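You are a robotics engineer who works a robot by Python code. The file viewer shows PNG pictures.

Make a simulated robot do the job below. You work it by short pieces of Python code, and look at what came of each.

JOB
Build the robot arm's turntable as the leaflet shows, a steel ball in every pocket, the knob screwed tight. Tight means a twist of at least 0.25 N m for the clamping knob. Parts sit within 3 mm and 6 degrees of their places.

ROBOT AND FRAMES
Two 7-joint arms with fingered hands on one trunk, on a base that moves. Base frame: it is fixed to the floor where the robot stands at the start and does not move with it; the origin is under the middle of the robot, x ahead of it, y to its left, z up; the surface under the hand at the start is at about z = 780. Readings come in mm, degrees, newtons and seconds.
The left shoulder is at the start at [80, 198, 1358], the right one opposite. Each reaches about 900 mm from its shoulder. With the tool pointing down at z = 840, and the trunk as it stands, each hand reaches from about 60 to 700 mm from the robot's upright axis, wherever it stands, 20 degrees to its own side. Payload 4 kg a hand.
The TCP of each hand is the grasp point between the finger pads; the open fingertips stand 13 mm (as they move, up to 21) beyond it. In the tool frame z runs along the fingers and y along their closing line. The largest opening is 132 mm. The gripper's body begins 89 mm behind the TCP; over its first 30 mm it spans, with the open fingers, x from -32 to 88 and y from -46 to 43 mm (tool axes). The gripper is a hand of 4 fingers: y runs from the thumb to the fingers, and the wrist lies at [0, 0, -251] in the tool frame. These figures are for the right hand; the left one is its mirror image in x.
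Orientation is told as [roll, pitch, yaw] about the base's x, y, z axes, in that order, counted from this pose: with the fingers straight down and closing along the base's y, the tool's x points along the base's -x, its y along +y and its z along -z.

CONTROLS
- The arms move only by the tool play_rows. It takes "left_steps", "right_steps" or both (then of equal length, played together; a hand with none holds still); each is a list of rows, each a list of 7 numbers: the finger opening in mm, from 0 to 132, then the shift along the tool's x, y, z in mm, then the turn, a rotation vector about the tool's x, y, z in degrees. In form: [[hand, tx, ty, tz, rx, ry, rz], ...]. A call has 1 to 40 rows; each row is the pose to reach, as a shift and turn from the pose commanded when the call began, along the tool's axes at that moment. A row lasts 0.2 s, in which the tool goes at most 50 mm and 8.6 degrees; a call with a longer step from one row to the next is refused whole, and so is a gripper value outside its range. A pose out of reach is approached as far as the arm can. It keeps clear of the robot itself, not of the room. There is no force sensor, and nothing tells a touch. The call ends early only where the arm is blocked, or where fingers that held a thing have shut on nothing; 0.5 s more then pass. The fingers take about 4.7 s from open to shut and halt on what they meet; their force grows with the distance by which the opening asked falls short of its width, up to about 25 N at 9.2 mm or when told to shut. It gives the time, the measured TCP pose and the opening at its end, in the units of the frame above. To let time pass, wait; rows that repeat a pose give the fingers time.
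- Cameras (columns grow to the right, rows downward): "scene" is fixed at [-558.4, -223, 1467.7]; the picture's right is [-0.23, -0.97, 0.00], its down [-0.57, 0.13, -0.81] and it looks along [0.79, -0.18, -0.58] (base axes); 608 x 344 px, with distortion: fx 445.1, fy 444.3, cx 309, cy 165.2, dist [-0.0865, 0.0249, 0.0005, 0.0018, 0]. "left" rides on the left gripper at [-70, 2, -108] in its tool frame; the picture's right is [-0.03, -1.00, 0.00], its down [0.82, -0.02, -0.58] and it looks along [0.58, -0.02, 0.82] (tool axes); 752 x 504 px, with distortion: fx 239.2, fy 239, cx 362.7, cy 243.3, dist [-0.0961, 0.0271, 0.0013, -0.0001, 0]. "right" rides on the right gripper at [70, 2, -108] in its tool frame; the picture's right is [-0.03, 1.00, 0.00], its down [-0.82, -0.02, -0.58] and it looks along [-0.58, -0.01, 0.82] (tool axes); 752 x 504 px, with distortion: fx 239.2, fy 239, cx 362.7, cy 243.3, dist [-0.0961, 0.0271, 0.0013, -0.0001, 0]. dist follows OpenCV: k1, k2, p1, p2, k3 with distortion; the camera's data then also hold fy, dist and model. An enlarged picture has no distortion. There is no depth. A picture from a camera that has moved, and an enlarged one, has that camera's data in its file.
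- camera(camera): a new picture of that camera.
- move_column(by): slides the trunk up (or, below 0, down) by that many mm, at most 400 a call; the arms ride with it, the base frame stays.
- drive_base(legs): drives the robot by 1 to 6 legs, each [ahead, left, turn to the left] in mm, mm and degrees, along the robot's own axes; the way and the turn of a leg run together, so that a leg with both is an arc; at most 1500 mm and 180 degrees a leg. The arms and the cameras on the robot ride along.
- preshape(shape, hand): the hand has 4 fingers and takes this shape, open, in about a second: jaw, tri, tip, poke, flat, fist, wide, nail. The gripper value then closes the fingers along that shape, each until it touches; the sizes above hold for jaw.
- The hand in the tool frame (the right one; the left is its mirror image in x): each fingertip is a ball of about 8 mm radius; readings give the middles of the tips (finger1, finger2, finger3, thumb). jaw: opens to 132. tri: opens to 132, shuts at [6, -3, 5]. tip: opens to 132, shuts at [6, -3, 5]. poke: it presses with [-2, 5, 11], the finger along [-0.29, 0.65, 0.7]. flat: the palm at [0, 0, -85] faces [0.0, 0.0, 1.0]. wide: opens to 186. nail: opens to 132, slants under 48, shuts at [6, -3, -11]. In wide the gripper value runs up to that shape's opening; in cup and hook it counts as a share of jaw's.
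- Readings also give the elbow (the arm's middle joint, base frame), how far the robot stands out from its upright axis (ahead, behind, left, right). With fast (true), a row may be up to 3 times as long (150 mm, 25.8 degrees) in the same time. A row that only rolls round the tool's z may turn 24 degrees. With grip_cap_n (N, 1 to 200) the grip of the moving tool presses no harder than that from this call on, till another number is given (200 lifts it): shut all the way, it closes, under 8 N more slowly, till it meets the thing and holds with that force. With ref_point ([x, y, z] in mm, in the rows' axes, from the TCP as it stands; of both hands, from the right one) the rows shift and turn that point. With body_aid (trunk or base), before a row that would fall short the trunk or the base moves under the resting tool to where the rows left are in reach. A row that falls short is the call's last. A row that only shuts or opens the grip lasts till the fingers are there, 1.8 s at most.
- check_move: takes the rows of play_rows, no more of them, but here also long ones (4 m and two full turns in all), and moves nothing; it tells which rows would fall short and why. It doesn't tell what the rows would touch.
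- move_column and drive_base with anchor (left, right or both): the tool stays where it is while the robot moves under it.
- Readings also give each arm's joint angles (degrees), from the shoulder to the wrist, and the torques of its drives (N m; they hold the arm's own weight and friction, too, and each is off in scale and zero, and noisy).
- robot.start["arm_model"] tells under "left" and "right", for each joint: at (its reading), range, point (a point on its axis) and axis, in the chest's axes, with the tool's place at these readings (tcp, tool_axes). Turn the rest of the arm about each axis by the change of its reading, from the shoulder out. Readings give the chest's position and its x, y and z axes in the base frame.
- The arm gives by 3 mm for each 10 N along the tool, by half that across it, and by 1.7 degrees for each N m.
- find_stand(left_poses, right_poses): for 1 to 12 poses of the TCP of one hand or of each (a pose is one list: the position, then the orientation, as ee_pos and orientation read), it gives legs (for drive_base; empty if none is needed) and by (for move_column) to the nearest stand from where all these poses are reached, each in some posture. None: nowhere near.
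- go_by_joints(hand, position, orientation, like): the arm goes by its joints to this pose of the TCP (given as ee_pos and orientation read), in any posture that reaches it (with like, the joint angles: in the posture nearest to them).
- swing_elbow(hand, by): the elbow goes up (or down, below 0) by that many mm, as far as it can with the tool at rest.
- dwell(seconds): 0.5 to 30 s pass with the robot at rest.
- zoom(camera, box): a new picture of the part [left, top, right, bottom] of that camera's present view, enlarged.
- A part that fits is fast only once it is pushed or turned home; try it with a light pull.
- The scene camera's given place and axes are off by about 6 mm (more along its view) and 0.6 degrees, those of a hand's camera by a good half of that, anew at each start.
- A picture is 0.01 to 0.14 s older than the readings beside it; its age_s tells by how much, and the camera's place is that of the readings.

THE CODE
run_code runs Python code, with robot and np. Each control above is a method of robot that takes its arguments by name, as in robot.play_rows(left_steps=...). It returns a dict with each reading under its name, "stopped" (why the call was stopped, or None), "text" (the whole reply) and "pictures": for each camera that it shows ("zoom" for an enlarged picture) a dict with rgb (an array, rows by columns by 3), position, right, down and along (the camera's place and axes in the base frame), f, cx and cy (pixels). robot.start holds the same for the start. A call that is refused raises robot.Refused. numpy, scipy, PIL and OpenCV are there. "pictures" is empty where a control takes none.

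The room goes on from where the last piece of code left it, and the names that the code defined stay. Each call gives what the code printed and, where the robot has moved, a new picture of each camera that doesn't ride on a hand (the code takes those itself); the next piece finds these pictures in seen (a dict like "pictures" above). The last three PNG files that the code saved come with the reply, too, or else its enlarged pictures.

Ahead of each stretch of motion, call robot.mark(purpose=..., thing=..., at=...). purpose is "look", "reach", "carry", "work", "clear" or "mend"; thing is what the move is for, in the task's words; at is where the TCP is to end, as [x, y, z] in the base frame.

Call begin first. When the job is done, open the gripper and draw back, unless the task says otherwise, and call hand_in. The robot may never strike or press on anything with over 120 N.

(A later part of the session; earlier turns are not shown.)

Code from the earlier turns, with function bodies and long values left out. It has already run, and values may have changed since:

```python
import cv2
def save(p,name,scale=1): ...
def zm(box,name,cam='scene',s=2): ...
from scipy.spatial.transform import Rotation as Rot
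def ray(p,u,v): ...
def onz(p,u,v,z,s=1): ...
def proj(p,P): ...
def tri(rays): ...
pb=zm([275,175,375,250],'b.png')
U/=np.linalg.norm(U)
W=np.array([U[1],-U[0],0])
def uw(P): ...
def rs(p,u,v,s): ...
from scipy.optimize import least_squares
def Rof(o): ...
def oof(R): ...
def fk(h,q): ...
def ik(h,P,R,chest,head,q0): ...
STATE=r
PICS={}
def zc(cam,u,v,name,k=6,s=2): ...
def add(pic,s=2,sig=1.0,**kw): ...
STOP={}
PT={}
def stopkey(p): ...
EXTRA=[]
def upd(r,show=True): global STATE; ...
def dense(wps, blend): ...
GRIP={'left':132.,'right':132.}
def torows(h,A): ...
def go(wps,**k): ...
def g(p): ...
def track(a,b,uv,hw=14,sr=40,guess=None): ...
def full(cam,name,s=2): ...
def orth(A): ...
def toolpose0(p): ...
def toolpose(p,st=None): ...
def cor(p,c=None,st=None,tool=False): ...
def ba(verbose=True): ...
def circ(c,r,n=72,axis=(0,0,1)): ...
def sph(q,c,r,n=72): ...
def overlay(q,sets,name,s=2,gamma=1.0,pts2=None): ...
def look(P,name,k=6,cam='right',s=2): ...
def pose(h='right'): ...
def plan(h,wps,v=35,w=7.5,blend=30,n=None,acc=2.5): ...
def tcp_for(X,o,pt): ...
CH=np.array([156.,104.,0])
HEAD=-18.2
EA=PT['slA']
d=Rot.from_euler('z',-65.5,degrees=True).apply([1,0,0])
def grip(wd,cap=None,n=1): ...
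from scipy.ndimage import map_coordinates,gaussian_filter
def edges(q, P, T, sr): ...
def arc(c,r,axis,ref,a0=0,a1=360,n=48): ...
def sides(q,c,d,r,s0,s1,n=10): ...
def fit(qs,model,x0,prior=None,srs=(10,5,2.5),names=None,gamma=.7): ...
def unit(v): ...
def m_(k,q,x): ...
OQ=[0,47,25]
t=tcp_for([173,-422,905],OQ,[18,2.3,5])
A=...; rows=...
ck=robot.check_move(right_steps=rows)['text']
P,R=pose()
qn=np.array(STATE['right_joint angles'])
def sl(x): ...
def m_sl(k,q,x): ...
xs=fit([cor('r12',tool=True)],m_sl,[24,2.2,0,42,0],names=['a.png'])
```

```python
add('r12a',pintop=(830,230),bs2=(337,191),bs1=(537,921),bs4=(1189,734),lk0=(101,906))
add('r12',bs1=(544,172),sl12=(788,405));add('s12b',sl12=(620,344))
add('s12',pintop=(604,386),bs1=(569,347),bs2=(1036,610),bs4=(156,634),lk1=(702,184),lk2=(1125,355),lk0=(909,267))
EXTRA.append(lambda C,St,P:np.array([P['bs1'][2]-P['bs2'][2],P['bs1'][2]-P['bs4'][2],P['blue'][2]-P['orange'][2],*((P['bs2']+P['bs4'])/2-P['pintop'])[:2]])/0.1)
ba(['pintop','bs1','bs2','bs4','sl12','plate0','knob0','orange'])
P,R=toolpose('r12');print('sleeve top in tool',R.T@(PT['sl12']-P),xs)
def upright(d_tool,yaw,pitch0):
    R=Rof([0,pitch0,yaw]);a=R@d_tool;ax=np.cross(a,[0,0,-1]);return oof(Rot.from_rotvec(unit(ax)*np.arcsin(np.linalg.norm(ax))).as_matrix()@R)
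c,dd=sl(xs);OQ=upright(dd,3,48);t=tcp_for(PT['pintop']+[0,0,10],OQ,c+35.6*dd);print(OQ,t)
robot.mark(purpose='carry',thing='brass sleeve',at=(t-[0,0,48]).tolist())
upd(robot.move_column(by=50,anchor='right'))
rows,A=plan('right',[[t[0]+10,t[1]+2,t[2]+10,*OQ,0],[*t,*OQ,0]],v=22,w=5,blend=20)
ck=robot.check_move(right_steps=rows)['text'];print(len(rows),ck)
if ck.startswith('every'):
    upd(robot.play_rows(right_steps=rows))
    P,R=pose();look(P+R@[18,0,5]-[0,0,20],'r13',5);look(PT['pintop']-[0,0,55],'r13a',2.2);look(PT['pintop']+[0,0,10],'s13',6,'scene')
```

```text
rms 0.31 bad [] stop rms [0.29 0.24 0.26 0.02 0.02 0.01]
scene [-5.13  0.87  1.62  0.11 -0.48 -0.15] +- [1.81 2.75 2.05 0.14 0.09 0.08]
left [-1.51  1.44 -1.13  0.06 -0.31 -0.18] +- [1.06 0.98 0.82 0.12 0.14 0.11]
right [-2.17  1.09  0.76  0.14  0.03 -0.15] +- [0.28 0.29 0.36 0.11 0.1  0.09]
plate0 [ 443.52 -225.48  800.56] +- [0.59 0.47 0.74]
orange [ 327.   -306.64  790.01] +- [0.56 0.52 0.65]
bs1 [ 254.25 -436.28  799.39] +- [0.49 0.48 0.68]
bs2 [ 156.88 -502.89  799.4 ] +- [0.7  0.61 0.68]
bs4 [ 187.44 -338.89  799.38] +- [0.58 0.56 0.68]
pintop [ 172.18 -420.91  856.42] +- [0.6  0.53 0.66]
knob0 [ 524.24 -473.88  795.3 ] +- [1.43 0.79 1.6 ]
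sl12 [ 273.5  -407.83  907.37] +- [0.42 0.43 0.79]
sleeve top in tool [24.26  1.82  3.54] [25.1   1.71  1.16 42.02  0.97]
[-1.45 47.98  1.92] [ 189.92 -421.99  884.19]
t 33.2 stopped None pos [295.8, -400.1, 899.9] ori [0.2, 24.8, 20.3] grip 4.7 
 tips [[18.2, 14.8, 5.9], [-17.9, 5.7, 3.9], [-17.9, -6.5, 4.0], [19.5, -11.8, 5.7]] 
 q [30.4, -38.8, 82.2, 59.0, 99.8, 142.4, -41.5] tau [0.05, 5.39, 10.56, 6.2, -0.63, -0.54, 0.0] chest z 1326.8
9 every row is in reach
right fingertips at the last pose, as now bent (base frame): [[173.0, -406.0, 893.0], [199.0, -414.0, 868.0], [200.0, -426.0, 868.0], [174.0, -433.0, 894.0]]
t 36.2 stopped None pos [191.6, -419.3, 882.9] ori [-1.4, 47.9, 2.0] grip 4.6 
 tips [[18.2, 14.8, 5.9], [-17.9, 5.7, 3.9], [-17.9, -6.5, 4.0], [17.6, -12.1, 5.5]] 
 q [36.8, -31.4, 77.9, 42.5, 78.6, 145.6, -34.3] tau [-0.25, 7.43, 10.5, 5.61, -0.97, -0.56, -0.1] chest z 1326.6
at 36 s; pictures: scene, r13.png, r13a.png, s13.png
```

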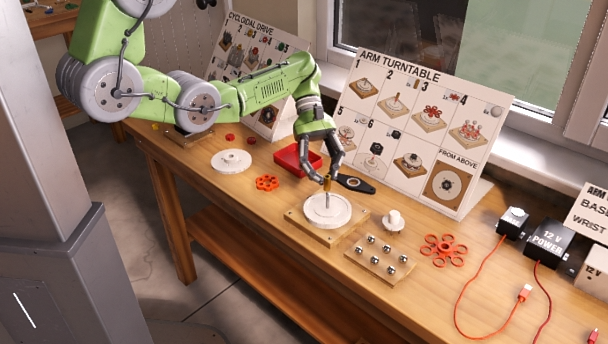

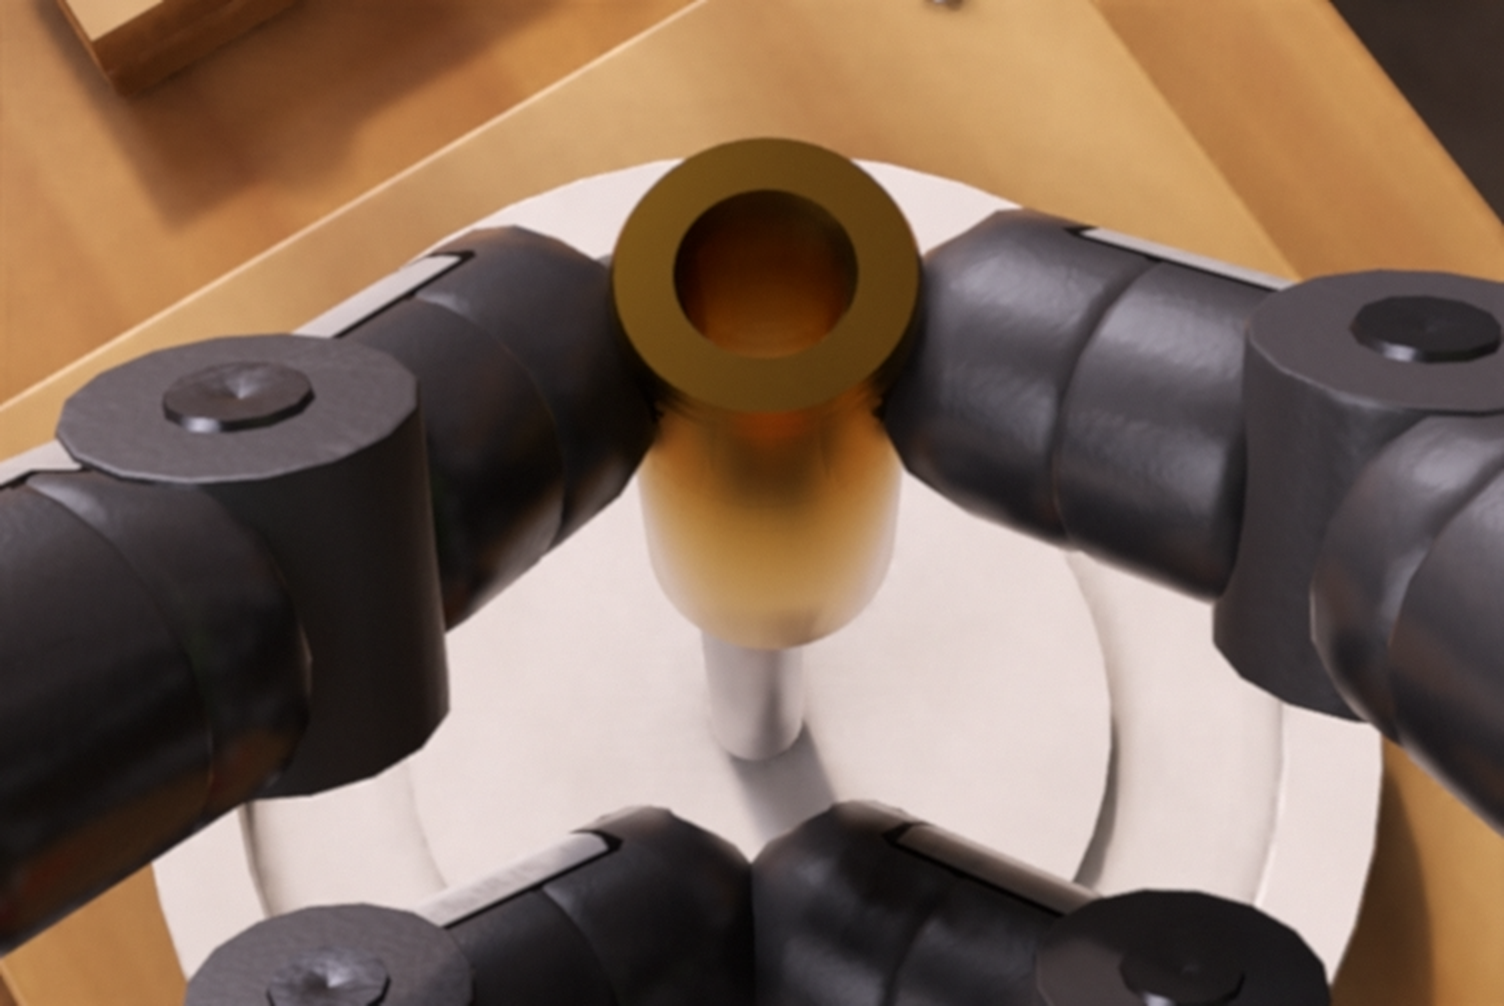

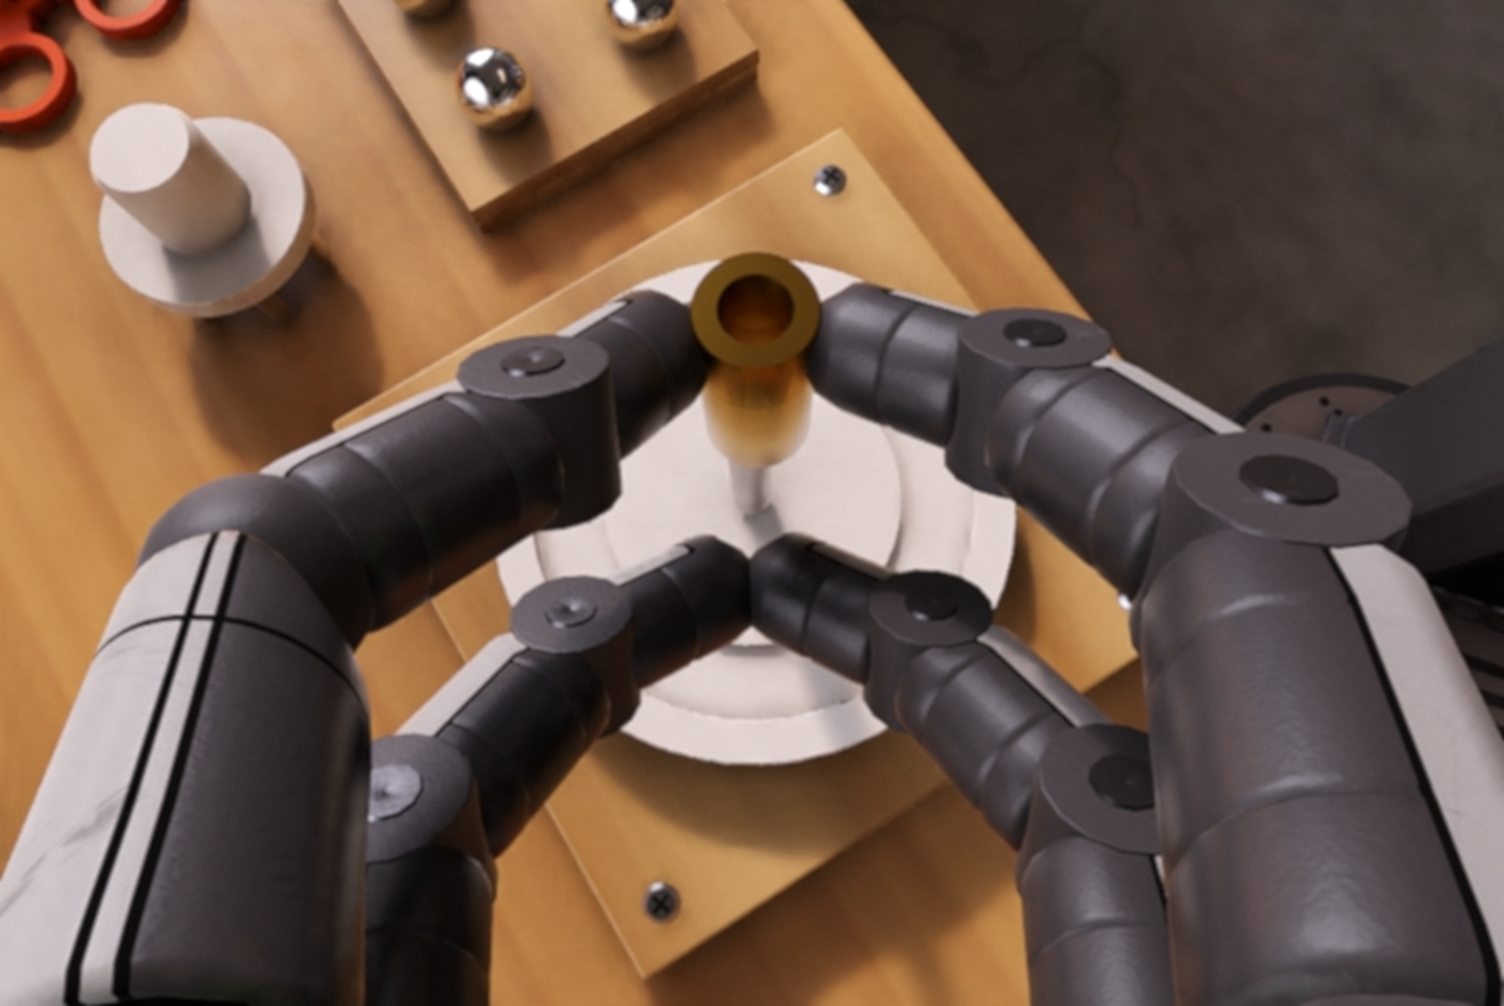

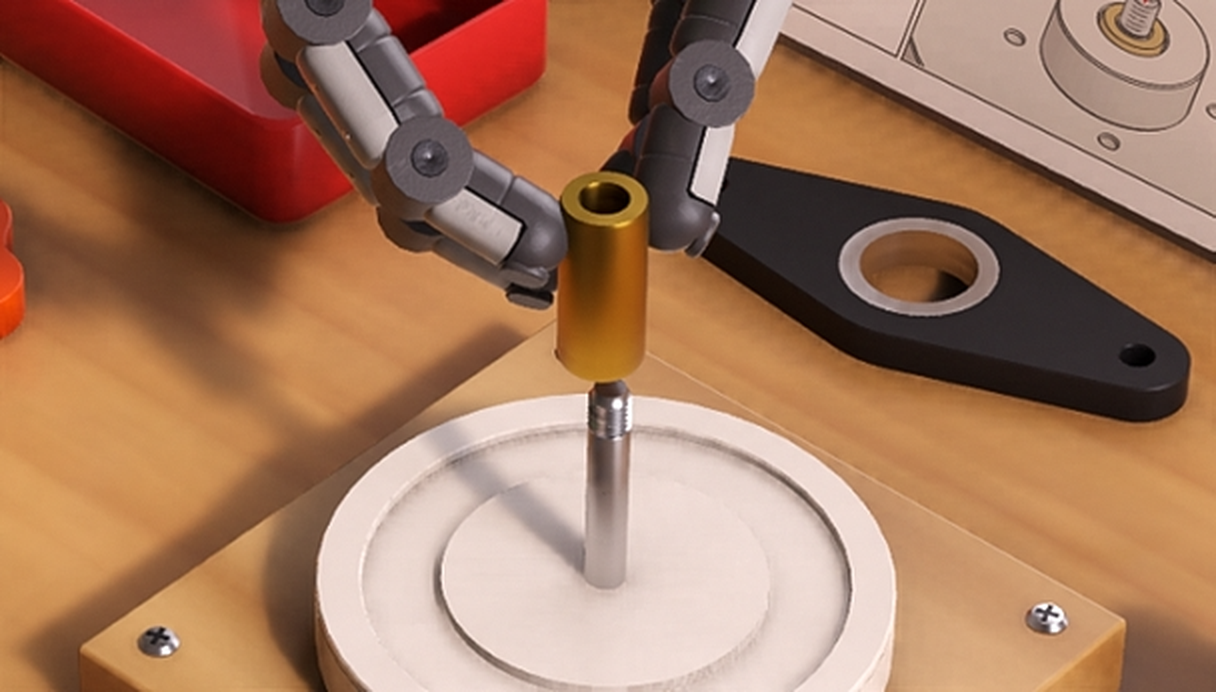

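```python
pb['cam']='scene';PICS['pb']=pb;add('pb',bs3=(652,579))
add('r13a',bs1=(660,903),bs3=(829,177));add('r13',sl13=(766,274));add('s13',sl13=(603,197))
EXTRA.append(lambda C,St,P:np.array([P['bs1'][2]-P['bs3'][2],*((P['bs1']+P['bs3'])/2-P['pintop'])[:2]])/0.1)
ba(['pintop','bs1','bs3','sl13'])
PIN=PT['pintop'].copy()
def m_w(k,q,x):
    c=x[:3];d=unit([np.radians(x[3]),np.radians(x[4]),-1]);v=q['position']-c;s=x[5];L=x[6]
    return [arc(c,4.52*s,d,v),arc(c,7.57*s,d,v,100,260,24),arc(c+L*d,7.65*s,d,v,-70,70,24)]+sides(q,c,d,7.8*s,22,34,10)
x=fit([cor('r13'),cor('s13')],m_w,[*PT['sl13'],0,0,1.015,36],srs=(6,3,2),names=['a.png','b.png'])
bot=x[:3]+x[6]*unit([np.radians(x[3]),np.radians(x[4]),-1]);print('bottom - pin',bot-PIN,'top - pin',x[:3]-PIN)
def m_b(k,q,x):
    c=x[:3];v=q['position']-c;Z=[0,0,1]
    return [arc(c,x[3],Z,v,110,250),arc(c,x[4],Z,v,0,360),arc(c,x[5],Z,v,-70,70)]
xb=fit([cor('r12a'),cor('pb')],m_b,[PIN[0],PIN[1],811,54,46,30],srs=(5,3,2),names=['c.png',None])
```

```text
rms 0.3 bad [] stop rms [0.28 0.23 0.25 0.02 0.02 0.01]
scene [-5.74  0.96  1.23  0.11 -0.45 -0.14] +- [1.61 2.7  1.94 0.14 0.08 0.08]
left [-1.49  1.49 -1.08  0.07 -0.32 -0.17] +- [1.05 0.97 0.81 0.12 0.14 0.11]
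right [-2.16  1.12  0.7   0.15  0.03 -0.13] +- [0.27 0.29 0.34 0.11 0.1  0.08]
bs1 [ 254.07 -436.16  799.36] +- [0.41 0.39 0.66]
pintop [ 172.02 -420.73  856.42] +- [0.5  0.41 0.66]
bs3 [  89.97 -405.28  799.36] +- [0.68 0.52 0.66]
sl13 [ 173.32 -418.76  898.81] +- [0.52 0.41 0.7 ]
fit [ 173.21 -418.82  898.67    1.55    0.03    1.03   35.73] median px 0.29 n 232
bottom - pin [2.16 1.93 6.54] top - pin [ 1.19  1.91 42.25]
fit [ 171.94 -420.74  811.5    53.75   45.65   30.57] median px 0.06 n 282
at 36 s; pictures: a.png, b.png, c.png
```

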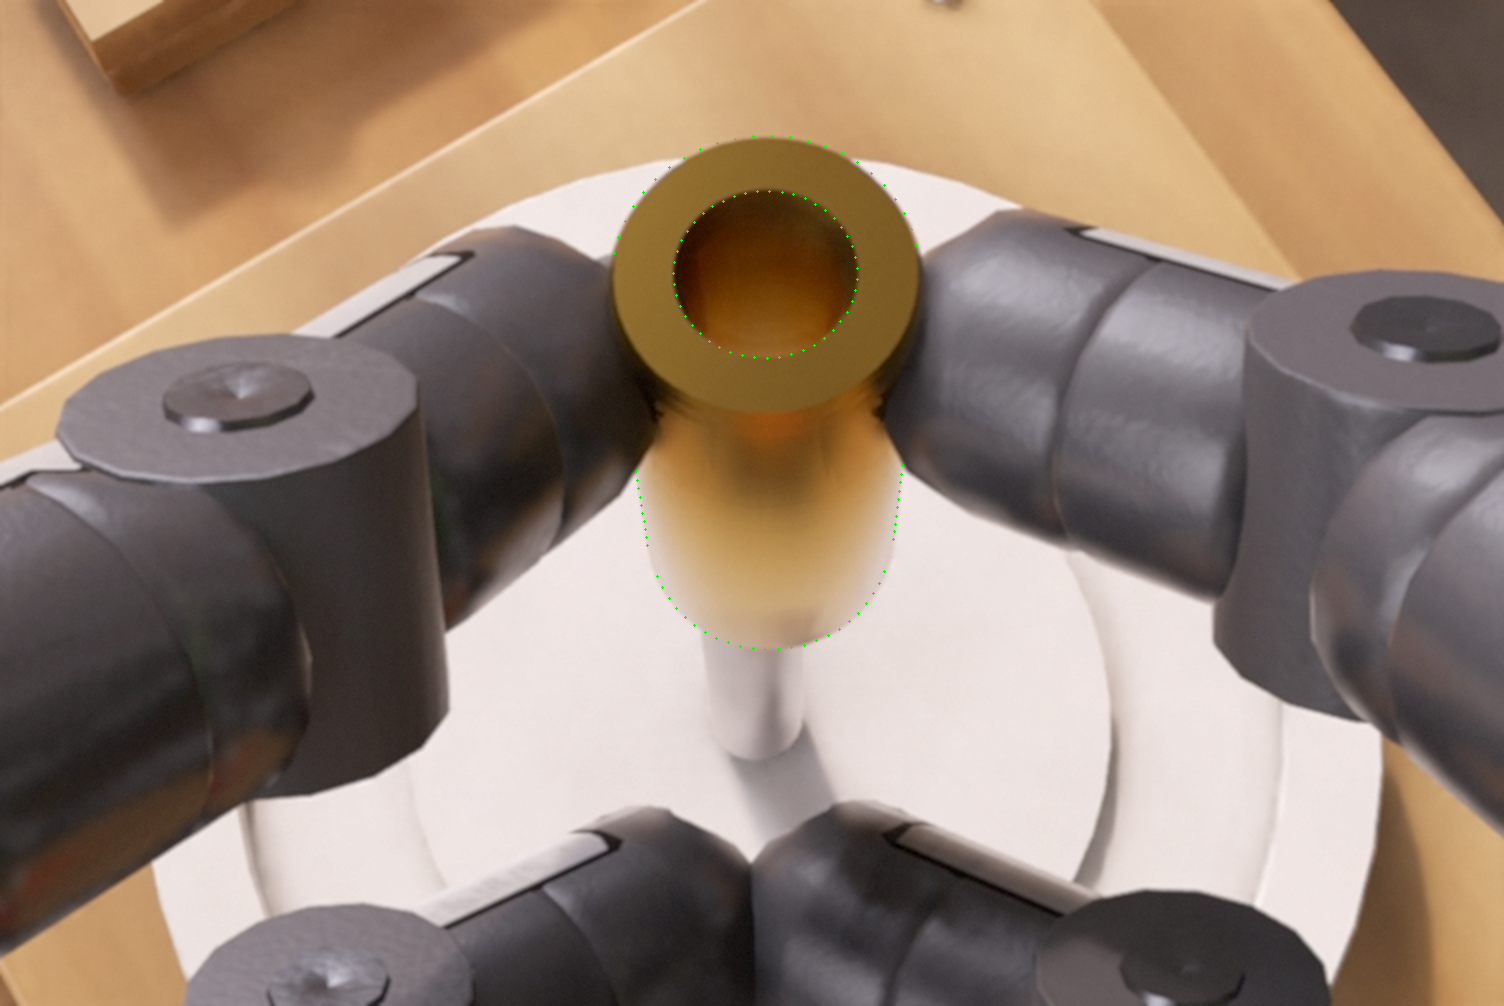

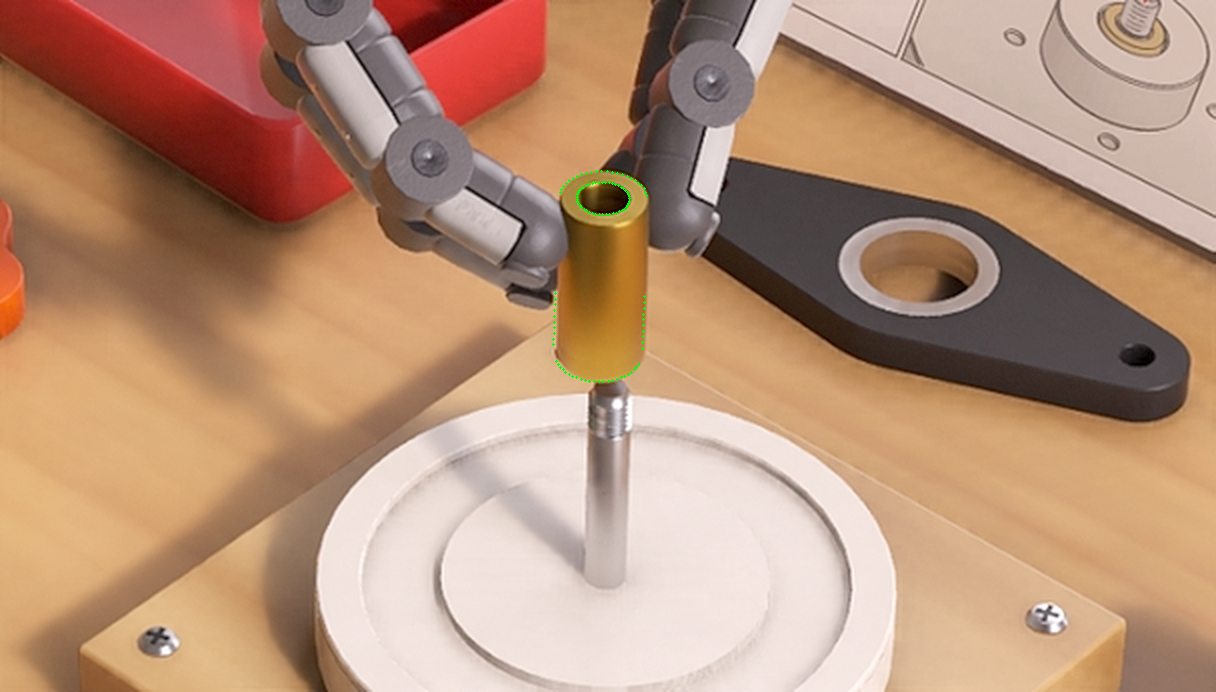

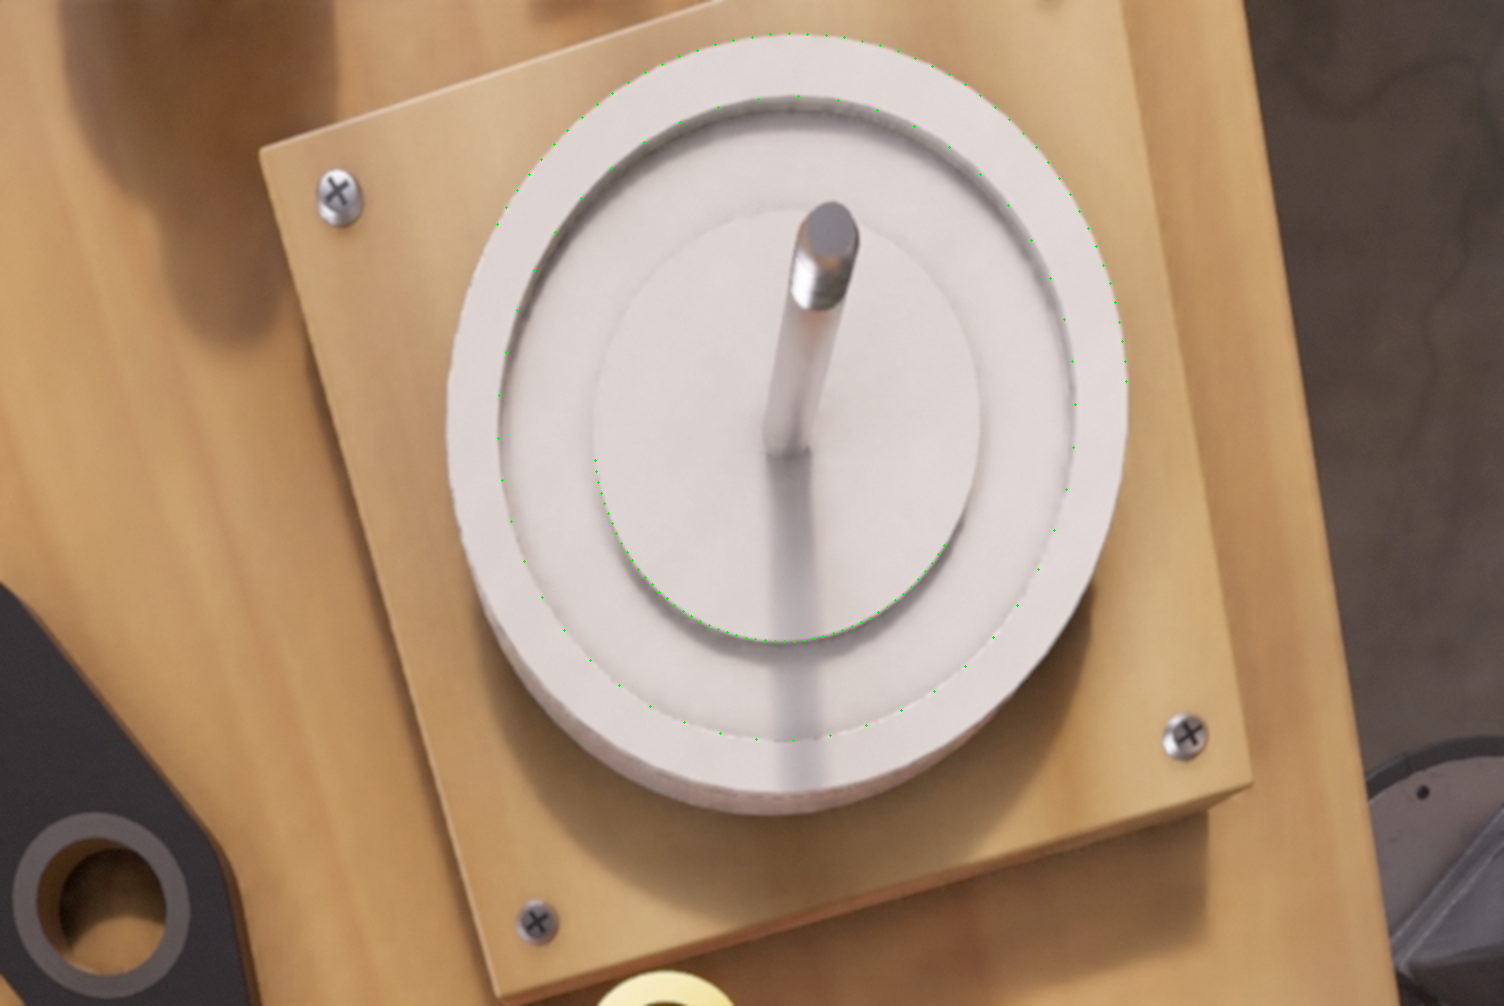

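```python
def retarget(Xnow,dnow,Xt,gain=1.0):
    P,R=pose();ax=np.cross(dnow,[0,0,-1]);Rd=Rot.from_rotvec(gain*ax).as_matrix()
    return np.array(Xt)+Rd@(P-Xnow),oof(Rd@R)
# hand pose from the base's own edges and screws, in the present picture
BASE=np.array([PIN[0],PIN[1],811.5]);Z=np.array([0,0,1.])
def dsl(x): return unit([np.radians(x[3]),np.radians(x[4]),-1])
P,R=pose();top_t=R.T@(x[:3]-P);d_t=R.T@dsl(x)
t,o=retarget(bot,dsl(x),PIN+[0,0,1.2]);print(t,o)
go([[*t,*o,0]],v=4,acc=1)
zc('right',370,205,'r14',5);look(PIN-[0,0,55],'r14a',2.2);look(PIN+[0,0,10],'s14',6,'scene');
```

```text
[ 190.84 -421.1   877.72] [-1.28 49.42  2.17]
t 37.3 stopped None pos [187.9, -423.2, 878.6] ori [-1.2, 49.2, 2.2] grip 4.6 
 tips [[18.2, 14.8, 5.9], [-17.9, 5.7, 3.9], [-17.9, -6.5, 4.0], [17.6, -12.1, 5.5]] 
 q [37.2, -29.7, 76.1, 41.4, 78.2, 144.8, -33.5] tau [-0.25, 6.63, 10.75, 5.93, -0.94, -0.71, -0.03] chest z 1326.6
at 37 s; pictures: scene, r14.png, r14a.png, s14.png
```

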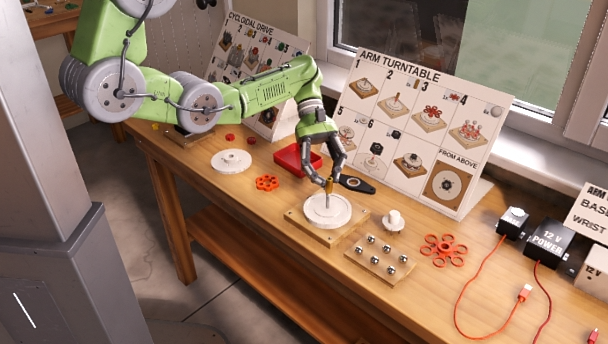

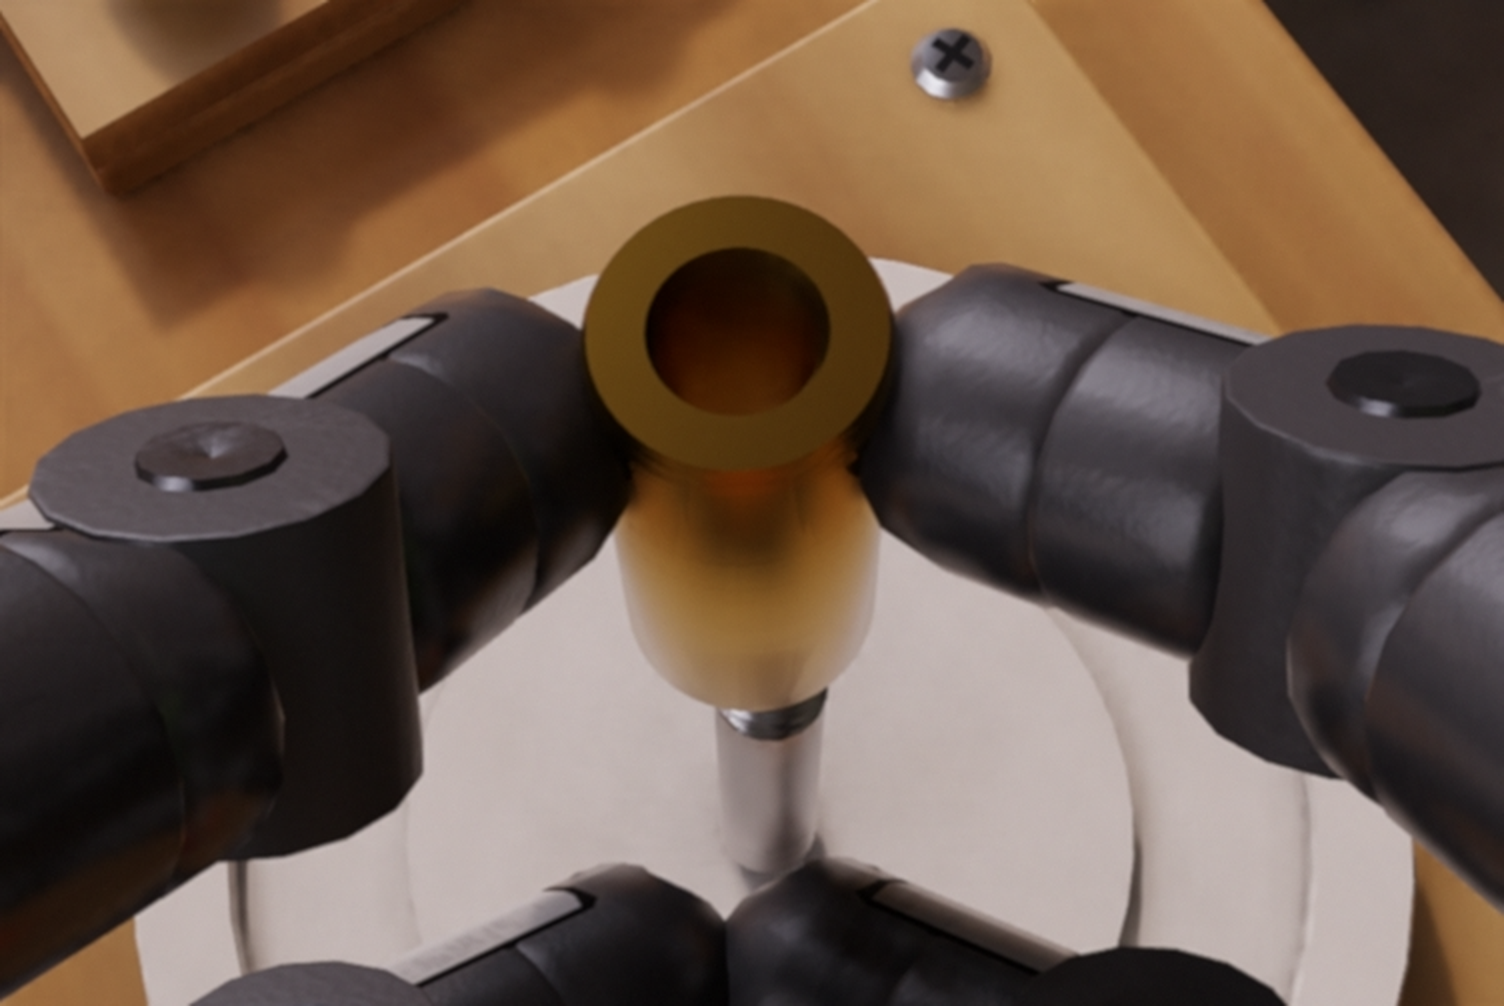

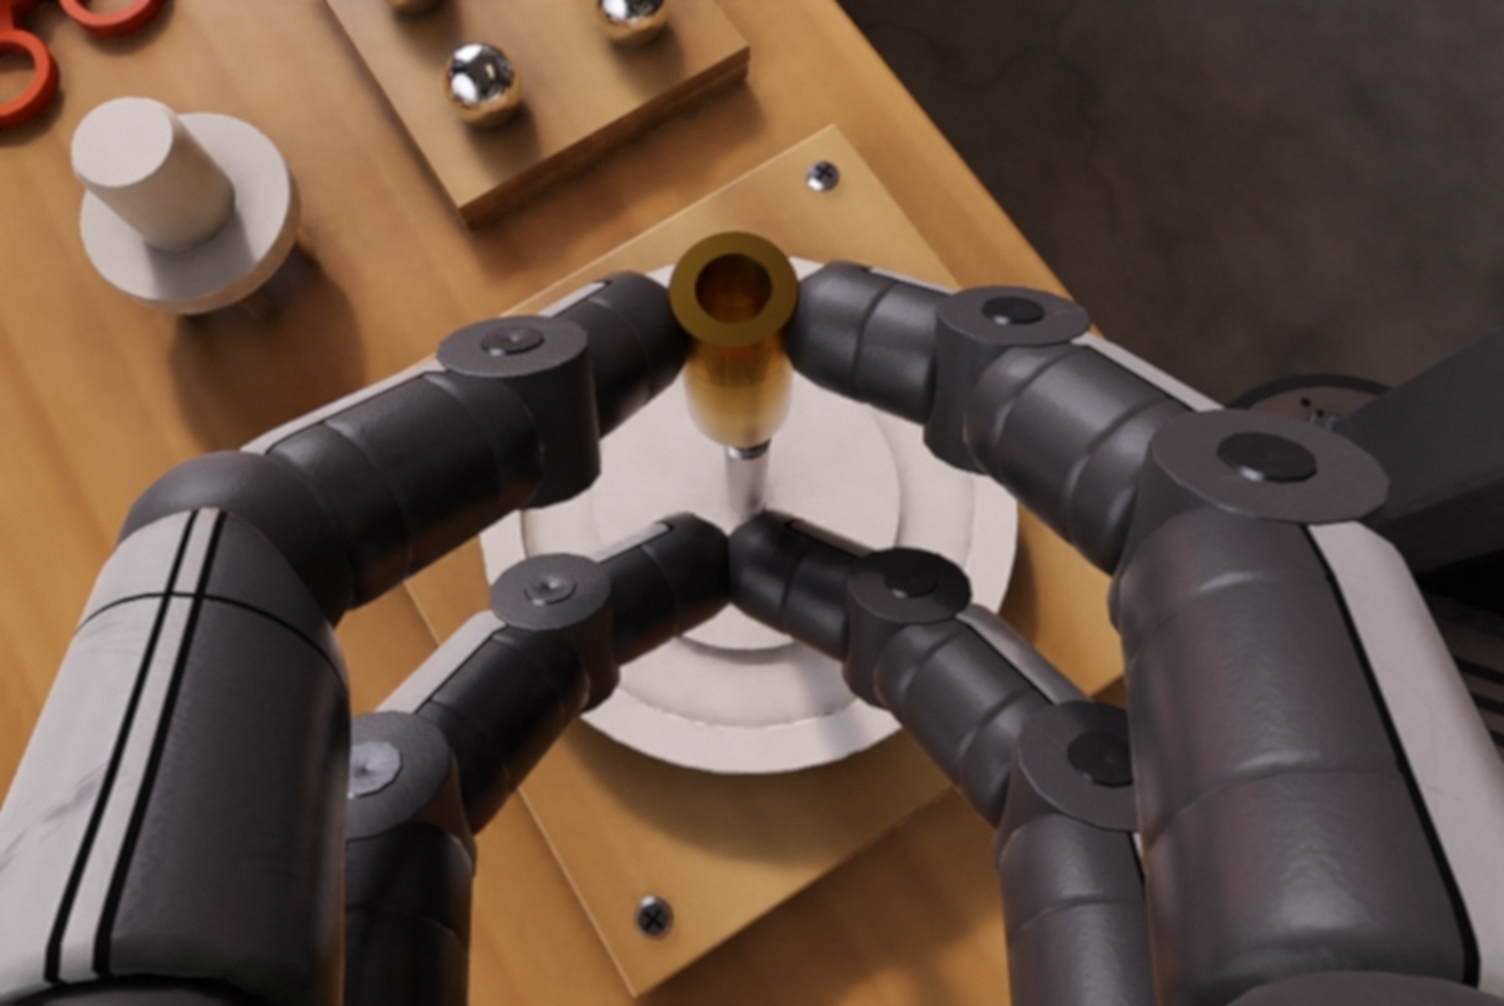

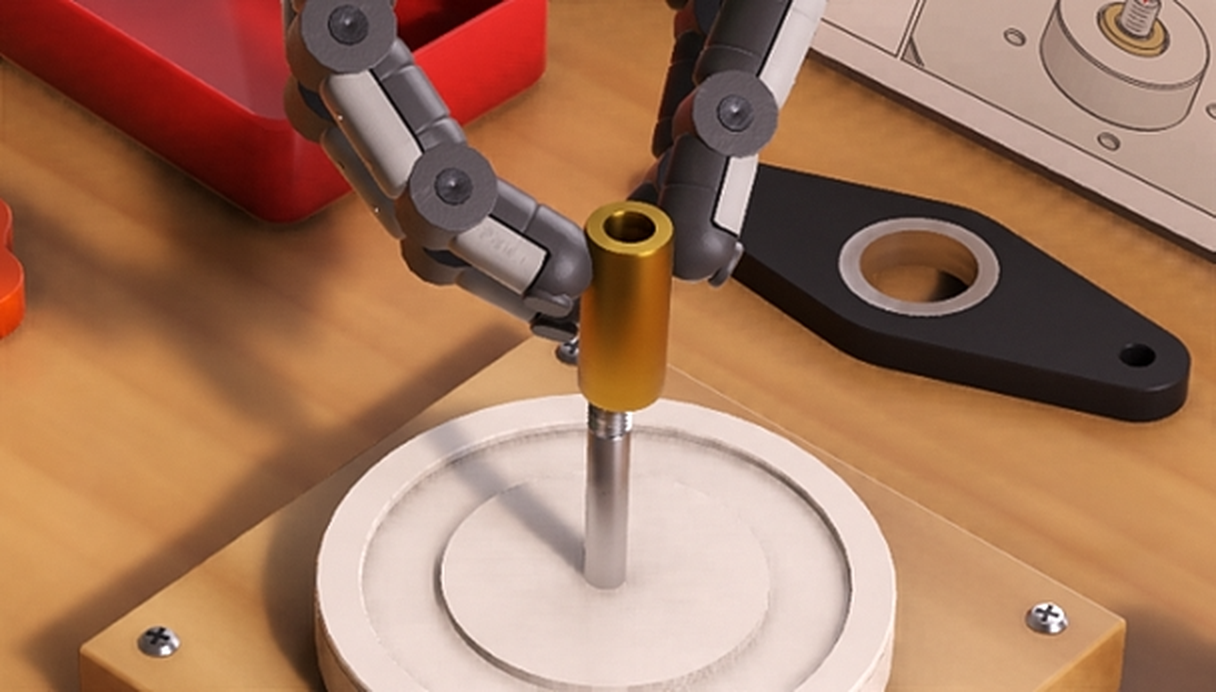

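```python
def local(pic_obs,sig=(.7,.08)):
    # correct this stop's hand pose from known points: {pic:{name:(u,v)}}
    p0=PICS[list(pic_obs)[0]];k=stopkey(p0)
    def f(st):
        res=[st/([sig[0]]*3+[sig[1]]*3)]
        for pic,d_ in pic_obs.items():
            q=cor(pic,None,st)
            for n,uv in d_.items(): res.append((proj(q,PT[n])[0]-((np.array(uv)+.5)/2-.5))/.5)
        return np.concatenate(res)
    s=least_squares(f,np.zeros(6));STOP[k]=s.x;print('stop',s.x,'res',s.fun[6:]*.5)
    for pic,d_ in pic_obs.items(): add(pic,**d_)
local({'r14':dict(bs3=(952,53)),'r14a':dict(bs1=(652,918))})
P,R=pose();print(P,oof(R))
x=fit([cor('r14'),cor('s14')],m_w,[*(P+R@top_t),0,0,1.025,35.7],srs=(6,3,2))
bot=x[:3]+x[6]*dsl(x);print('bottom - pin',bot-PIN,'top - pin',x[:3]-PIN,'pred',P+R@(top_t+35.7*d_t)-PIN)
```

```text
stop [ 0.01  0.39 -0.16  0.01  0.    0.06] res [-0.13 -0.01  0.34  0.04]
[ 188.32 -422.88  878.84] [-1.16 49.2   2.27]
fit [ 169.55 -422.68  894.29    0.75    0.99    1.02   35.66] median px 0.25 n 232
bottom - pin [-2.   -1.34  2.23] top - pin [-2.47 -1.95 37.88] pred [-2.44 -1.76  2.27]
at 37 s; pictures: none, as the robot has not moved
```

```python
def nudge(dv,n=2,wd=None,hold=0,**k):
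    P,R=pose();wd=GRIP['right'] if wd is None else wd
    rows=[[wd]+(R.T@np.array(dv,float)*(i+1)/n).tolist()+[0,0,0] for i in range(n)];rows+=[rows[-1]]*hold
    r=robot.play_rows(right_steps=rows,**k);GRIP['right']=wd;return upd(r)
nudge([2.1,1.45,-1.2],2)
zc('right',370,205,'r15',5);look(PIN+[0,0,10],'s15',6,'scene')
def screws(tag,names=('bs1','bs2','bs3','bs4'),thr=.55):
    # find the base's screws by their dark cross, and correct the hand pose with them
    p=full('right','_tmp',0);q0=cor(p);out={}
    for n in names:
        u,v=proj(q0,PT[n])[0]
        if not(5<u<747 and 5<v<400): continue
        nm=tag+n;z=robot.zoom(camera='right',box=[int(max(0,min(u-62,627))),int(max(0,v-42)),int(max(0,min(u-62,627)))+125,int(max(0,v-42))+84])['pictures']['zoom']
        z.update(cam='right',tcp=p['tcp'],ori=p['ori'],tips=p['tips']);PICS[nm]=z;q=cor(z)
        s=np.arange(-6,6.01,.1);X,Y=np.meshgrid(s,s);uv=proj(q,PT[n]+X.reshape(-1,1)*U+Y.reshape(-1,1)*W)
        im=map_coordinates(np.log(g(z)+8),[uv[:,1],uv[:,0]],order=1,mode='nearest').reshape(X.shape).astype(np.float32)
        s2=np.arange(-2.3,2.31,.1);X2,Y2=np.meshgrid(s2,s2);best=(0,)
        for a in np.radians(np.arange(0,90,5)):
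            A=X2*np.cos(a)+Y2*np.sin(a);B=-X2*np.sin(a)+Y2*np.cos(a)
            T=gaussian_filter(1.-(((abs(A)<.45)&(abs(B)<2.2))|((abs(B)<.45)&(abs(A)<2.2))),1.5).astype(np.float32)
            M=cv2.matchTemplate(im,T,cv2.TM_CCOEFF_NORMED)
            if M.max()>best[0]: best=(M.max(),np.unravel_index(M.argmax(),M.shape),np.degrees(a))
        if best[0]>thr:
            j,i=best[1];off=(s[i+23])*U+(s[j+23])*W;print(n,round(float(best[0]),2),round(best[2]),off[:2]);out[nm]={n:tuple((proj(q,PT[n]+off)[0]+.5)*2-.5)}
    if out: local(out)
    return out
screws('r15')
P,R=pose();print(P,oof(R))
x=fit([cor('r15'),cor('s15')],m_w,[*(P+R@top_t),0,0,1.025,35.7],srs=(6,3,2))
bot=x[:3]+x[6]*dsl(x);print('bottom - pin',bot-PIN,'top - pin',x[:3]-PIN,'pred',P+R@(top_t+35.7*d_t)-PIN)
```

```text
t 38.2 stopped None pos [188.9, -419.8, 876.9] ori [-1.2, 49.2, 2.2] grip 4.6 
 tips [[18.2, 14.8, 5.9], [-17.9, 5.7, 3.9], [-17.9, -6.5, 4.0], [17.6, -12.1, 5.5]] 
 q [36.7, -29.7, 75.8, 41.4, 78.3, 144.9, -33.1] tau [-0.51, 6.89, 10.54, 6.01, -1.01, -0.63, -0.03] chest z 1326.6
bs1 0.93 70 [-0.73  0.34]
bs3 0.88 70 [-1.1   0.69]
stop [ 0.74 -0.48 -0.47 -0.01 -0.02  0.08] res [ 0.13  0.03 -0.2   0.03]
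[ 190.06 -420.78  875.9 ] [-1.07 49.21  2.35]
fit [ 171.64 -420.58  892.03    0.56    0.99    1.02   35.64] median px 0.24 n 232
bottom - pin [-0.02  0.77 -0.02] top - pin [-0.37  0.15 35.61] pred [-0.71  0.36 -0.66]
at 38 s; pictures: scene, r15.png, s15.png
```

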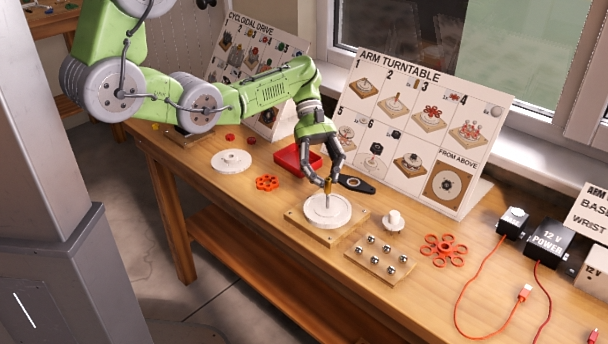

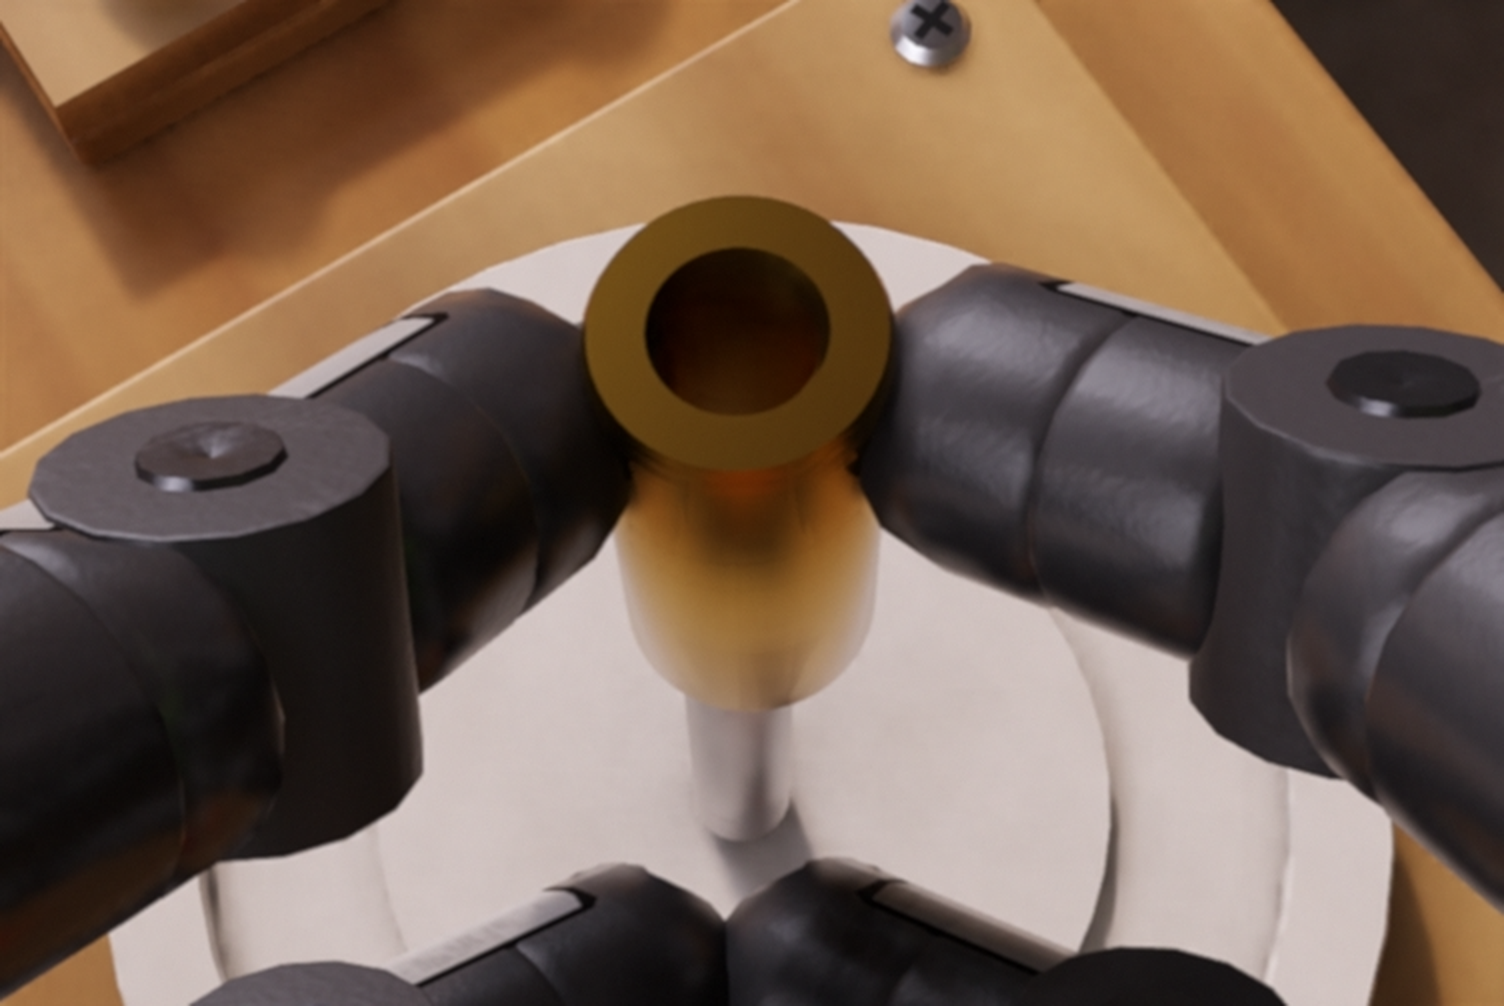

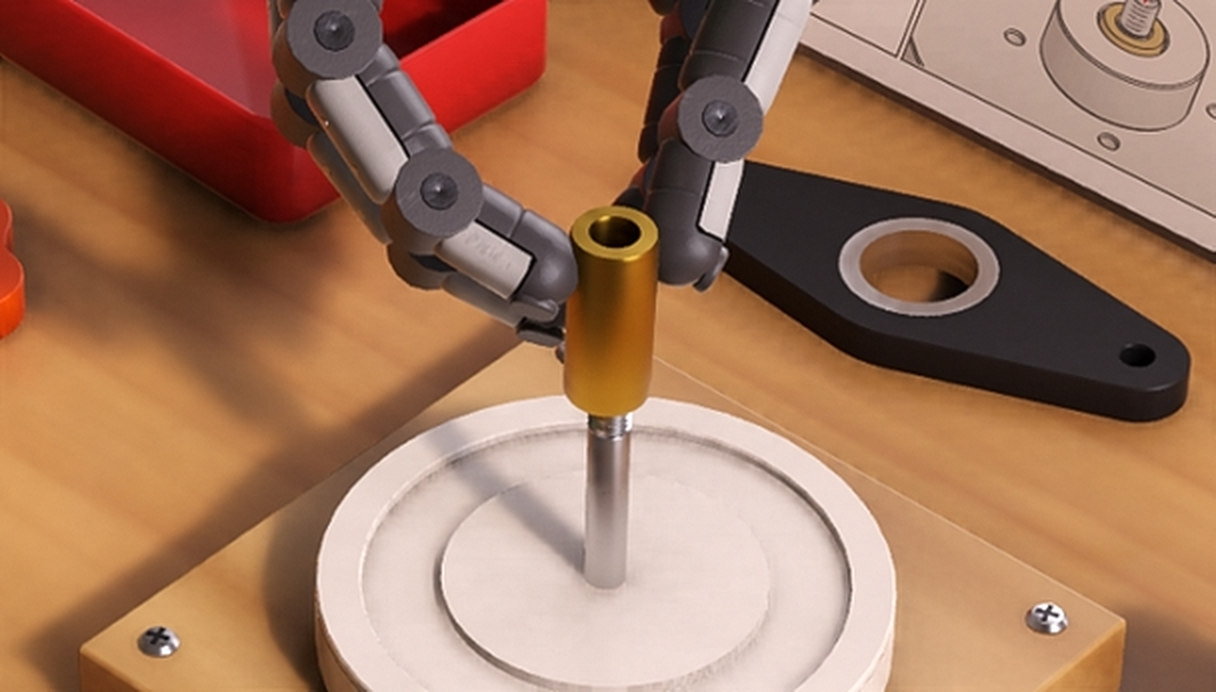

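```python
def path(dvs,wd=None,**k):
    P,R=pose();wd=GRIP['right'] if wd is None else wd
    wds=wd if np.ndim(wd) else [wd]*len(dvs)
    r=robot.play_rows(right_steps=[[float(w_)]+(R.T@np.array(dv,float)).tolist()+[0,0,0] for w_,dv in zip(wds,dvs)],**k);GRIP['right']=wds[-1];return upd(r)
path([[0,-.3,-1.5],[0.1,-.5,-3.5],[.2,-.5,-6],[.2,-.5,-9]])
zc('right',370,205,'r16',5);look(PIN+[0,0,10],'s16',6,'scene');screws('r16')
P,R=pose();x=fit([cor('r16'),cor('s16')],m_w,[*(P+R@top_t),0,0,1.025,35.7],srs=(6,3,2))
bot=x[:3]+x[6]*dsl(x);print('bottom - pin',bot-PIN,'top - pin',x[:3]-PIN,'idle tip',P+R@[-18,0,4])
```

```text
t 39.5 stopped None pos [190.7, -421.9, 867.9] ori [-1.3, 49.2, 2.1] grip 4.6 
 tips [[18.2, 14.8, 5.9], [-17.9, 5.7, 3.9], [-17.9, -6.5, 4.0], [17.6, -12.1, 5.5]] 
 q [36.7, -28.3, 73.5, 41.6, 79.5, 143.7, -31.6] tau [-0.27, 6.92, 10.69, 6.16, -0.96, -0.74, -0.05] chest z 1326.6
bs1 0.93 70 [ 0.1  -0.66]
bs2 0.56 5 [ 1.64 -3.37]
bs3 0.89 70 [ 0.07 -0.44]
stop [-1.1   0.78 -0.74  0.37 -0.31 -0.33] res [-1.99  6.26  9.51 -5.74 -7.8  -1.52]
fit [ 171.18 -421.36  884.51    0.67    0.68    1.     35.62] median px 0.23 n 232
bottom - pin [-0.42 -0.2  -7.52] top - pin [-0.84 -0.63 28.1 ] idle tip [ 198.26 -421.47  850.92]
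at 40 s; pictures: scene, r16.png, s16.png
```

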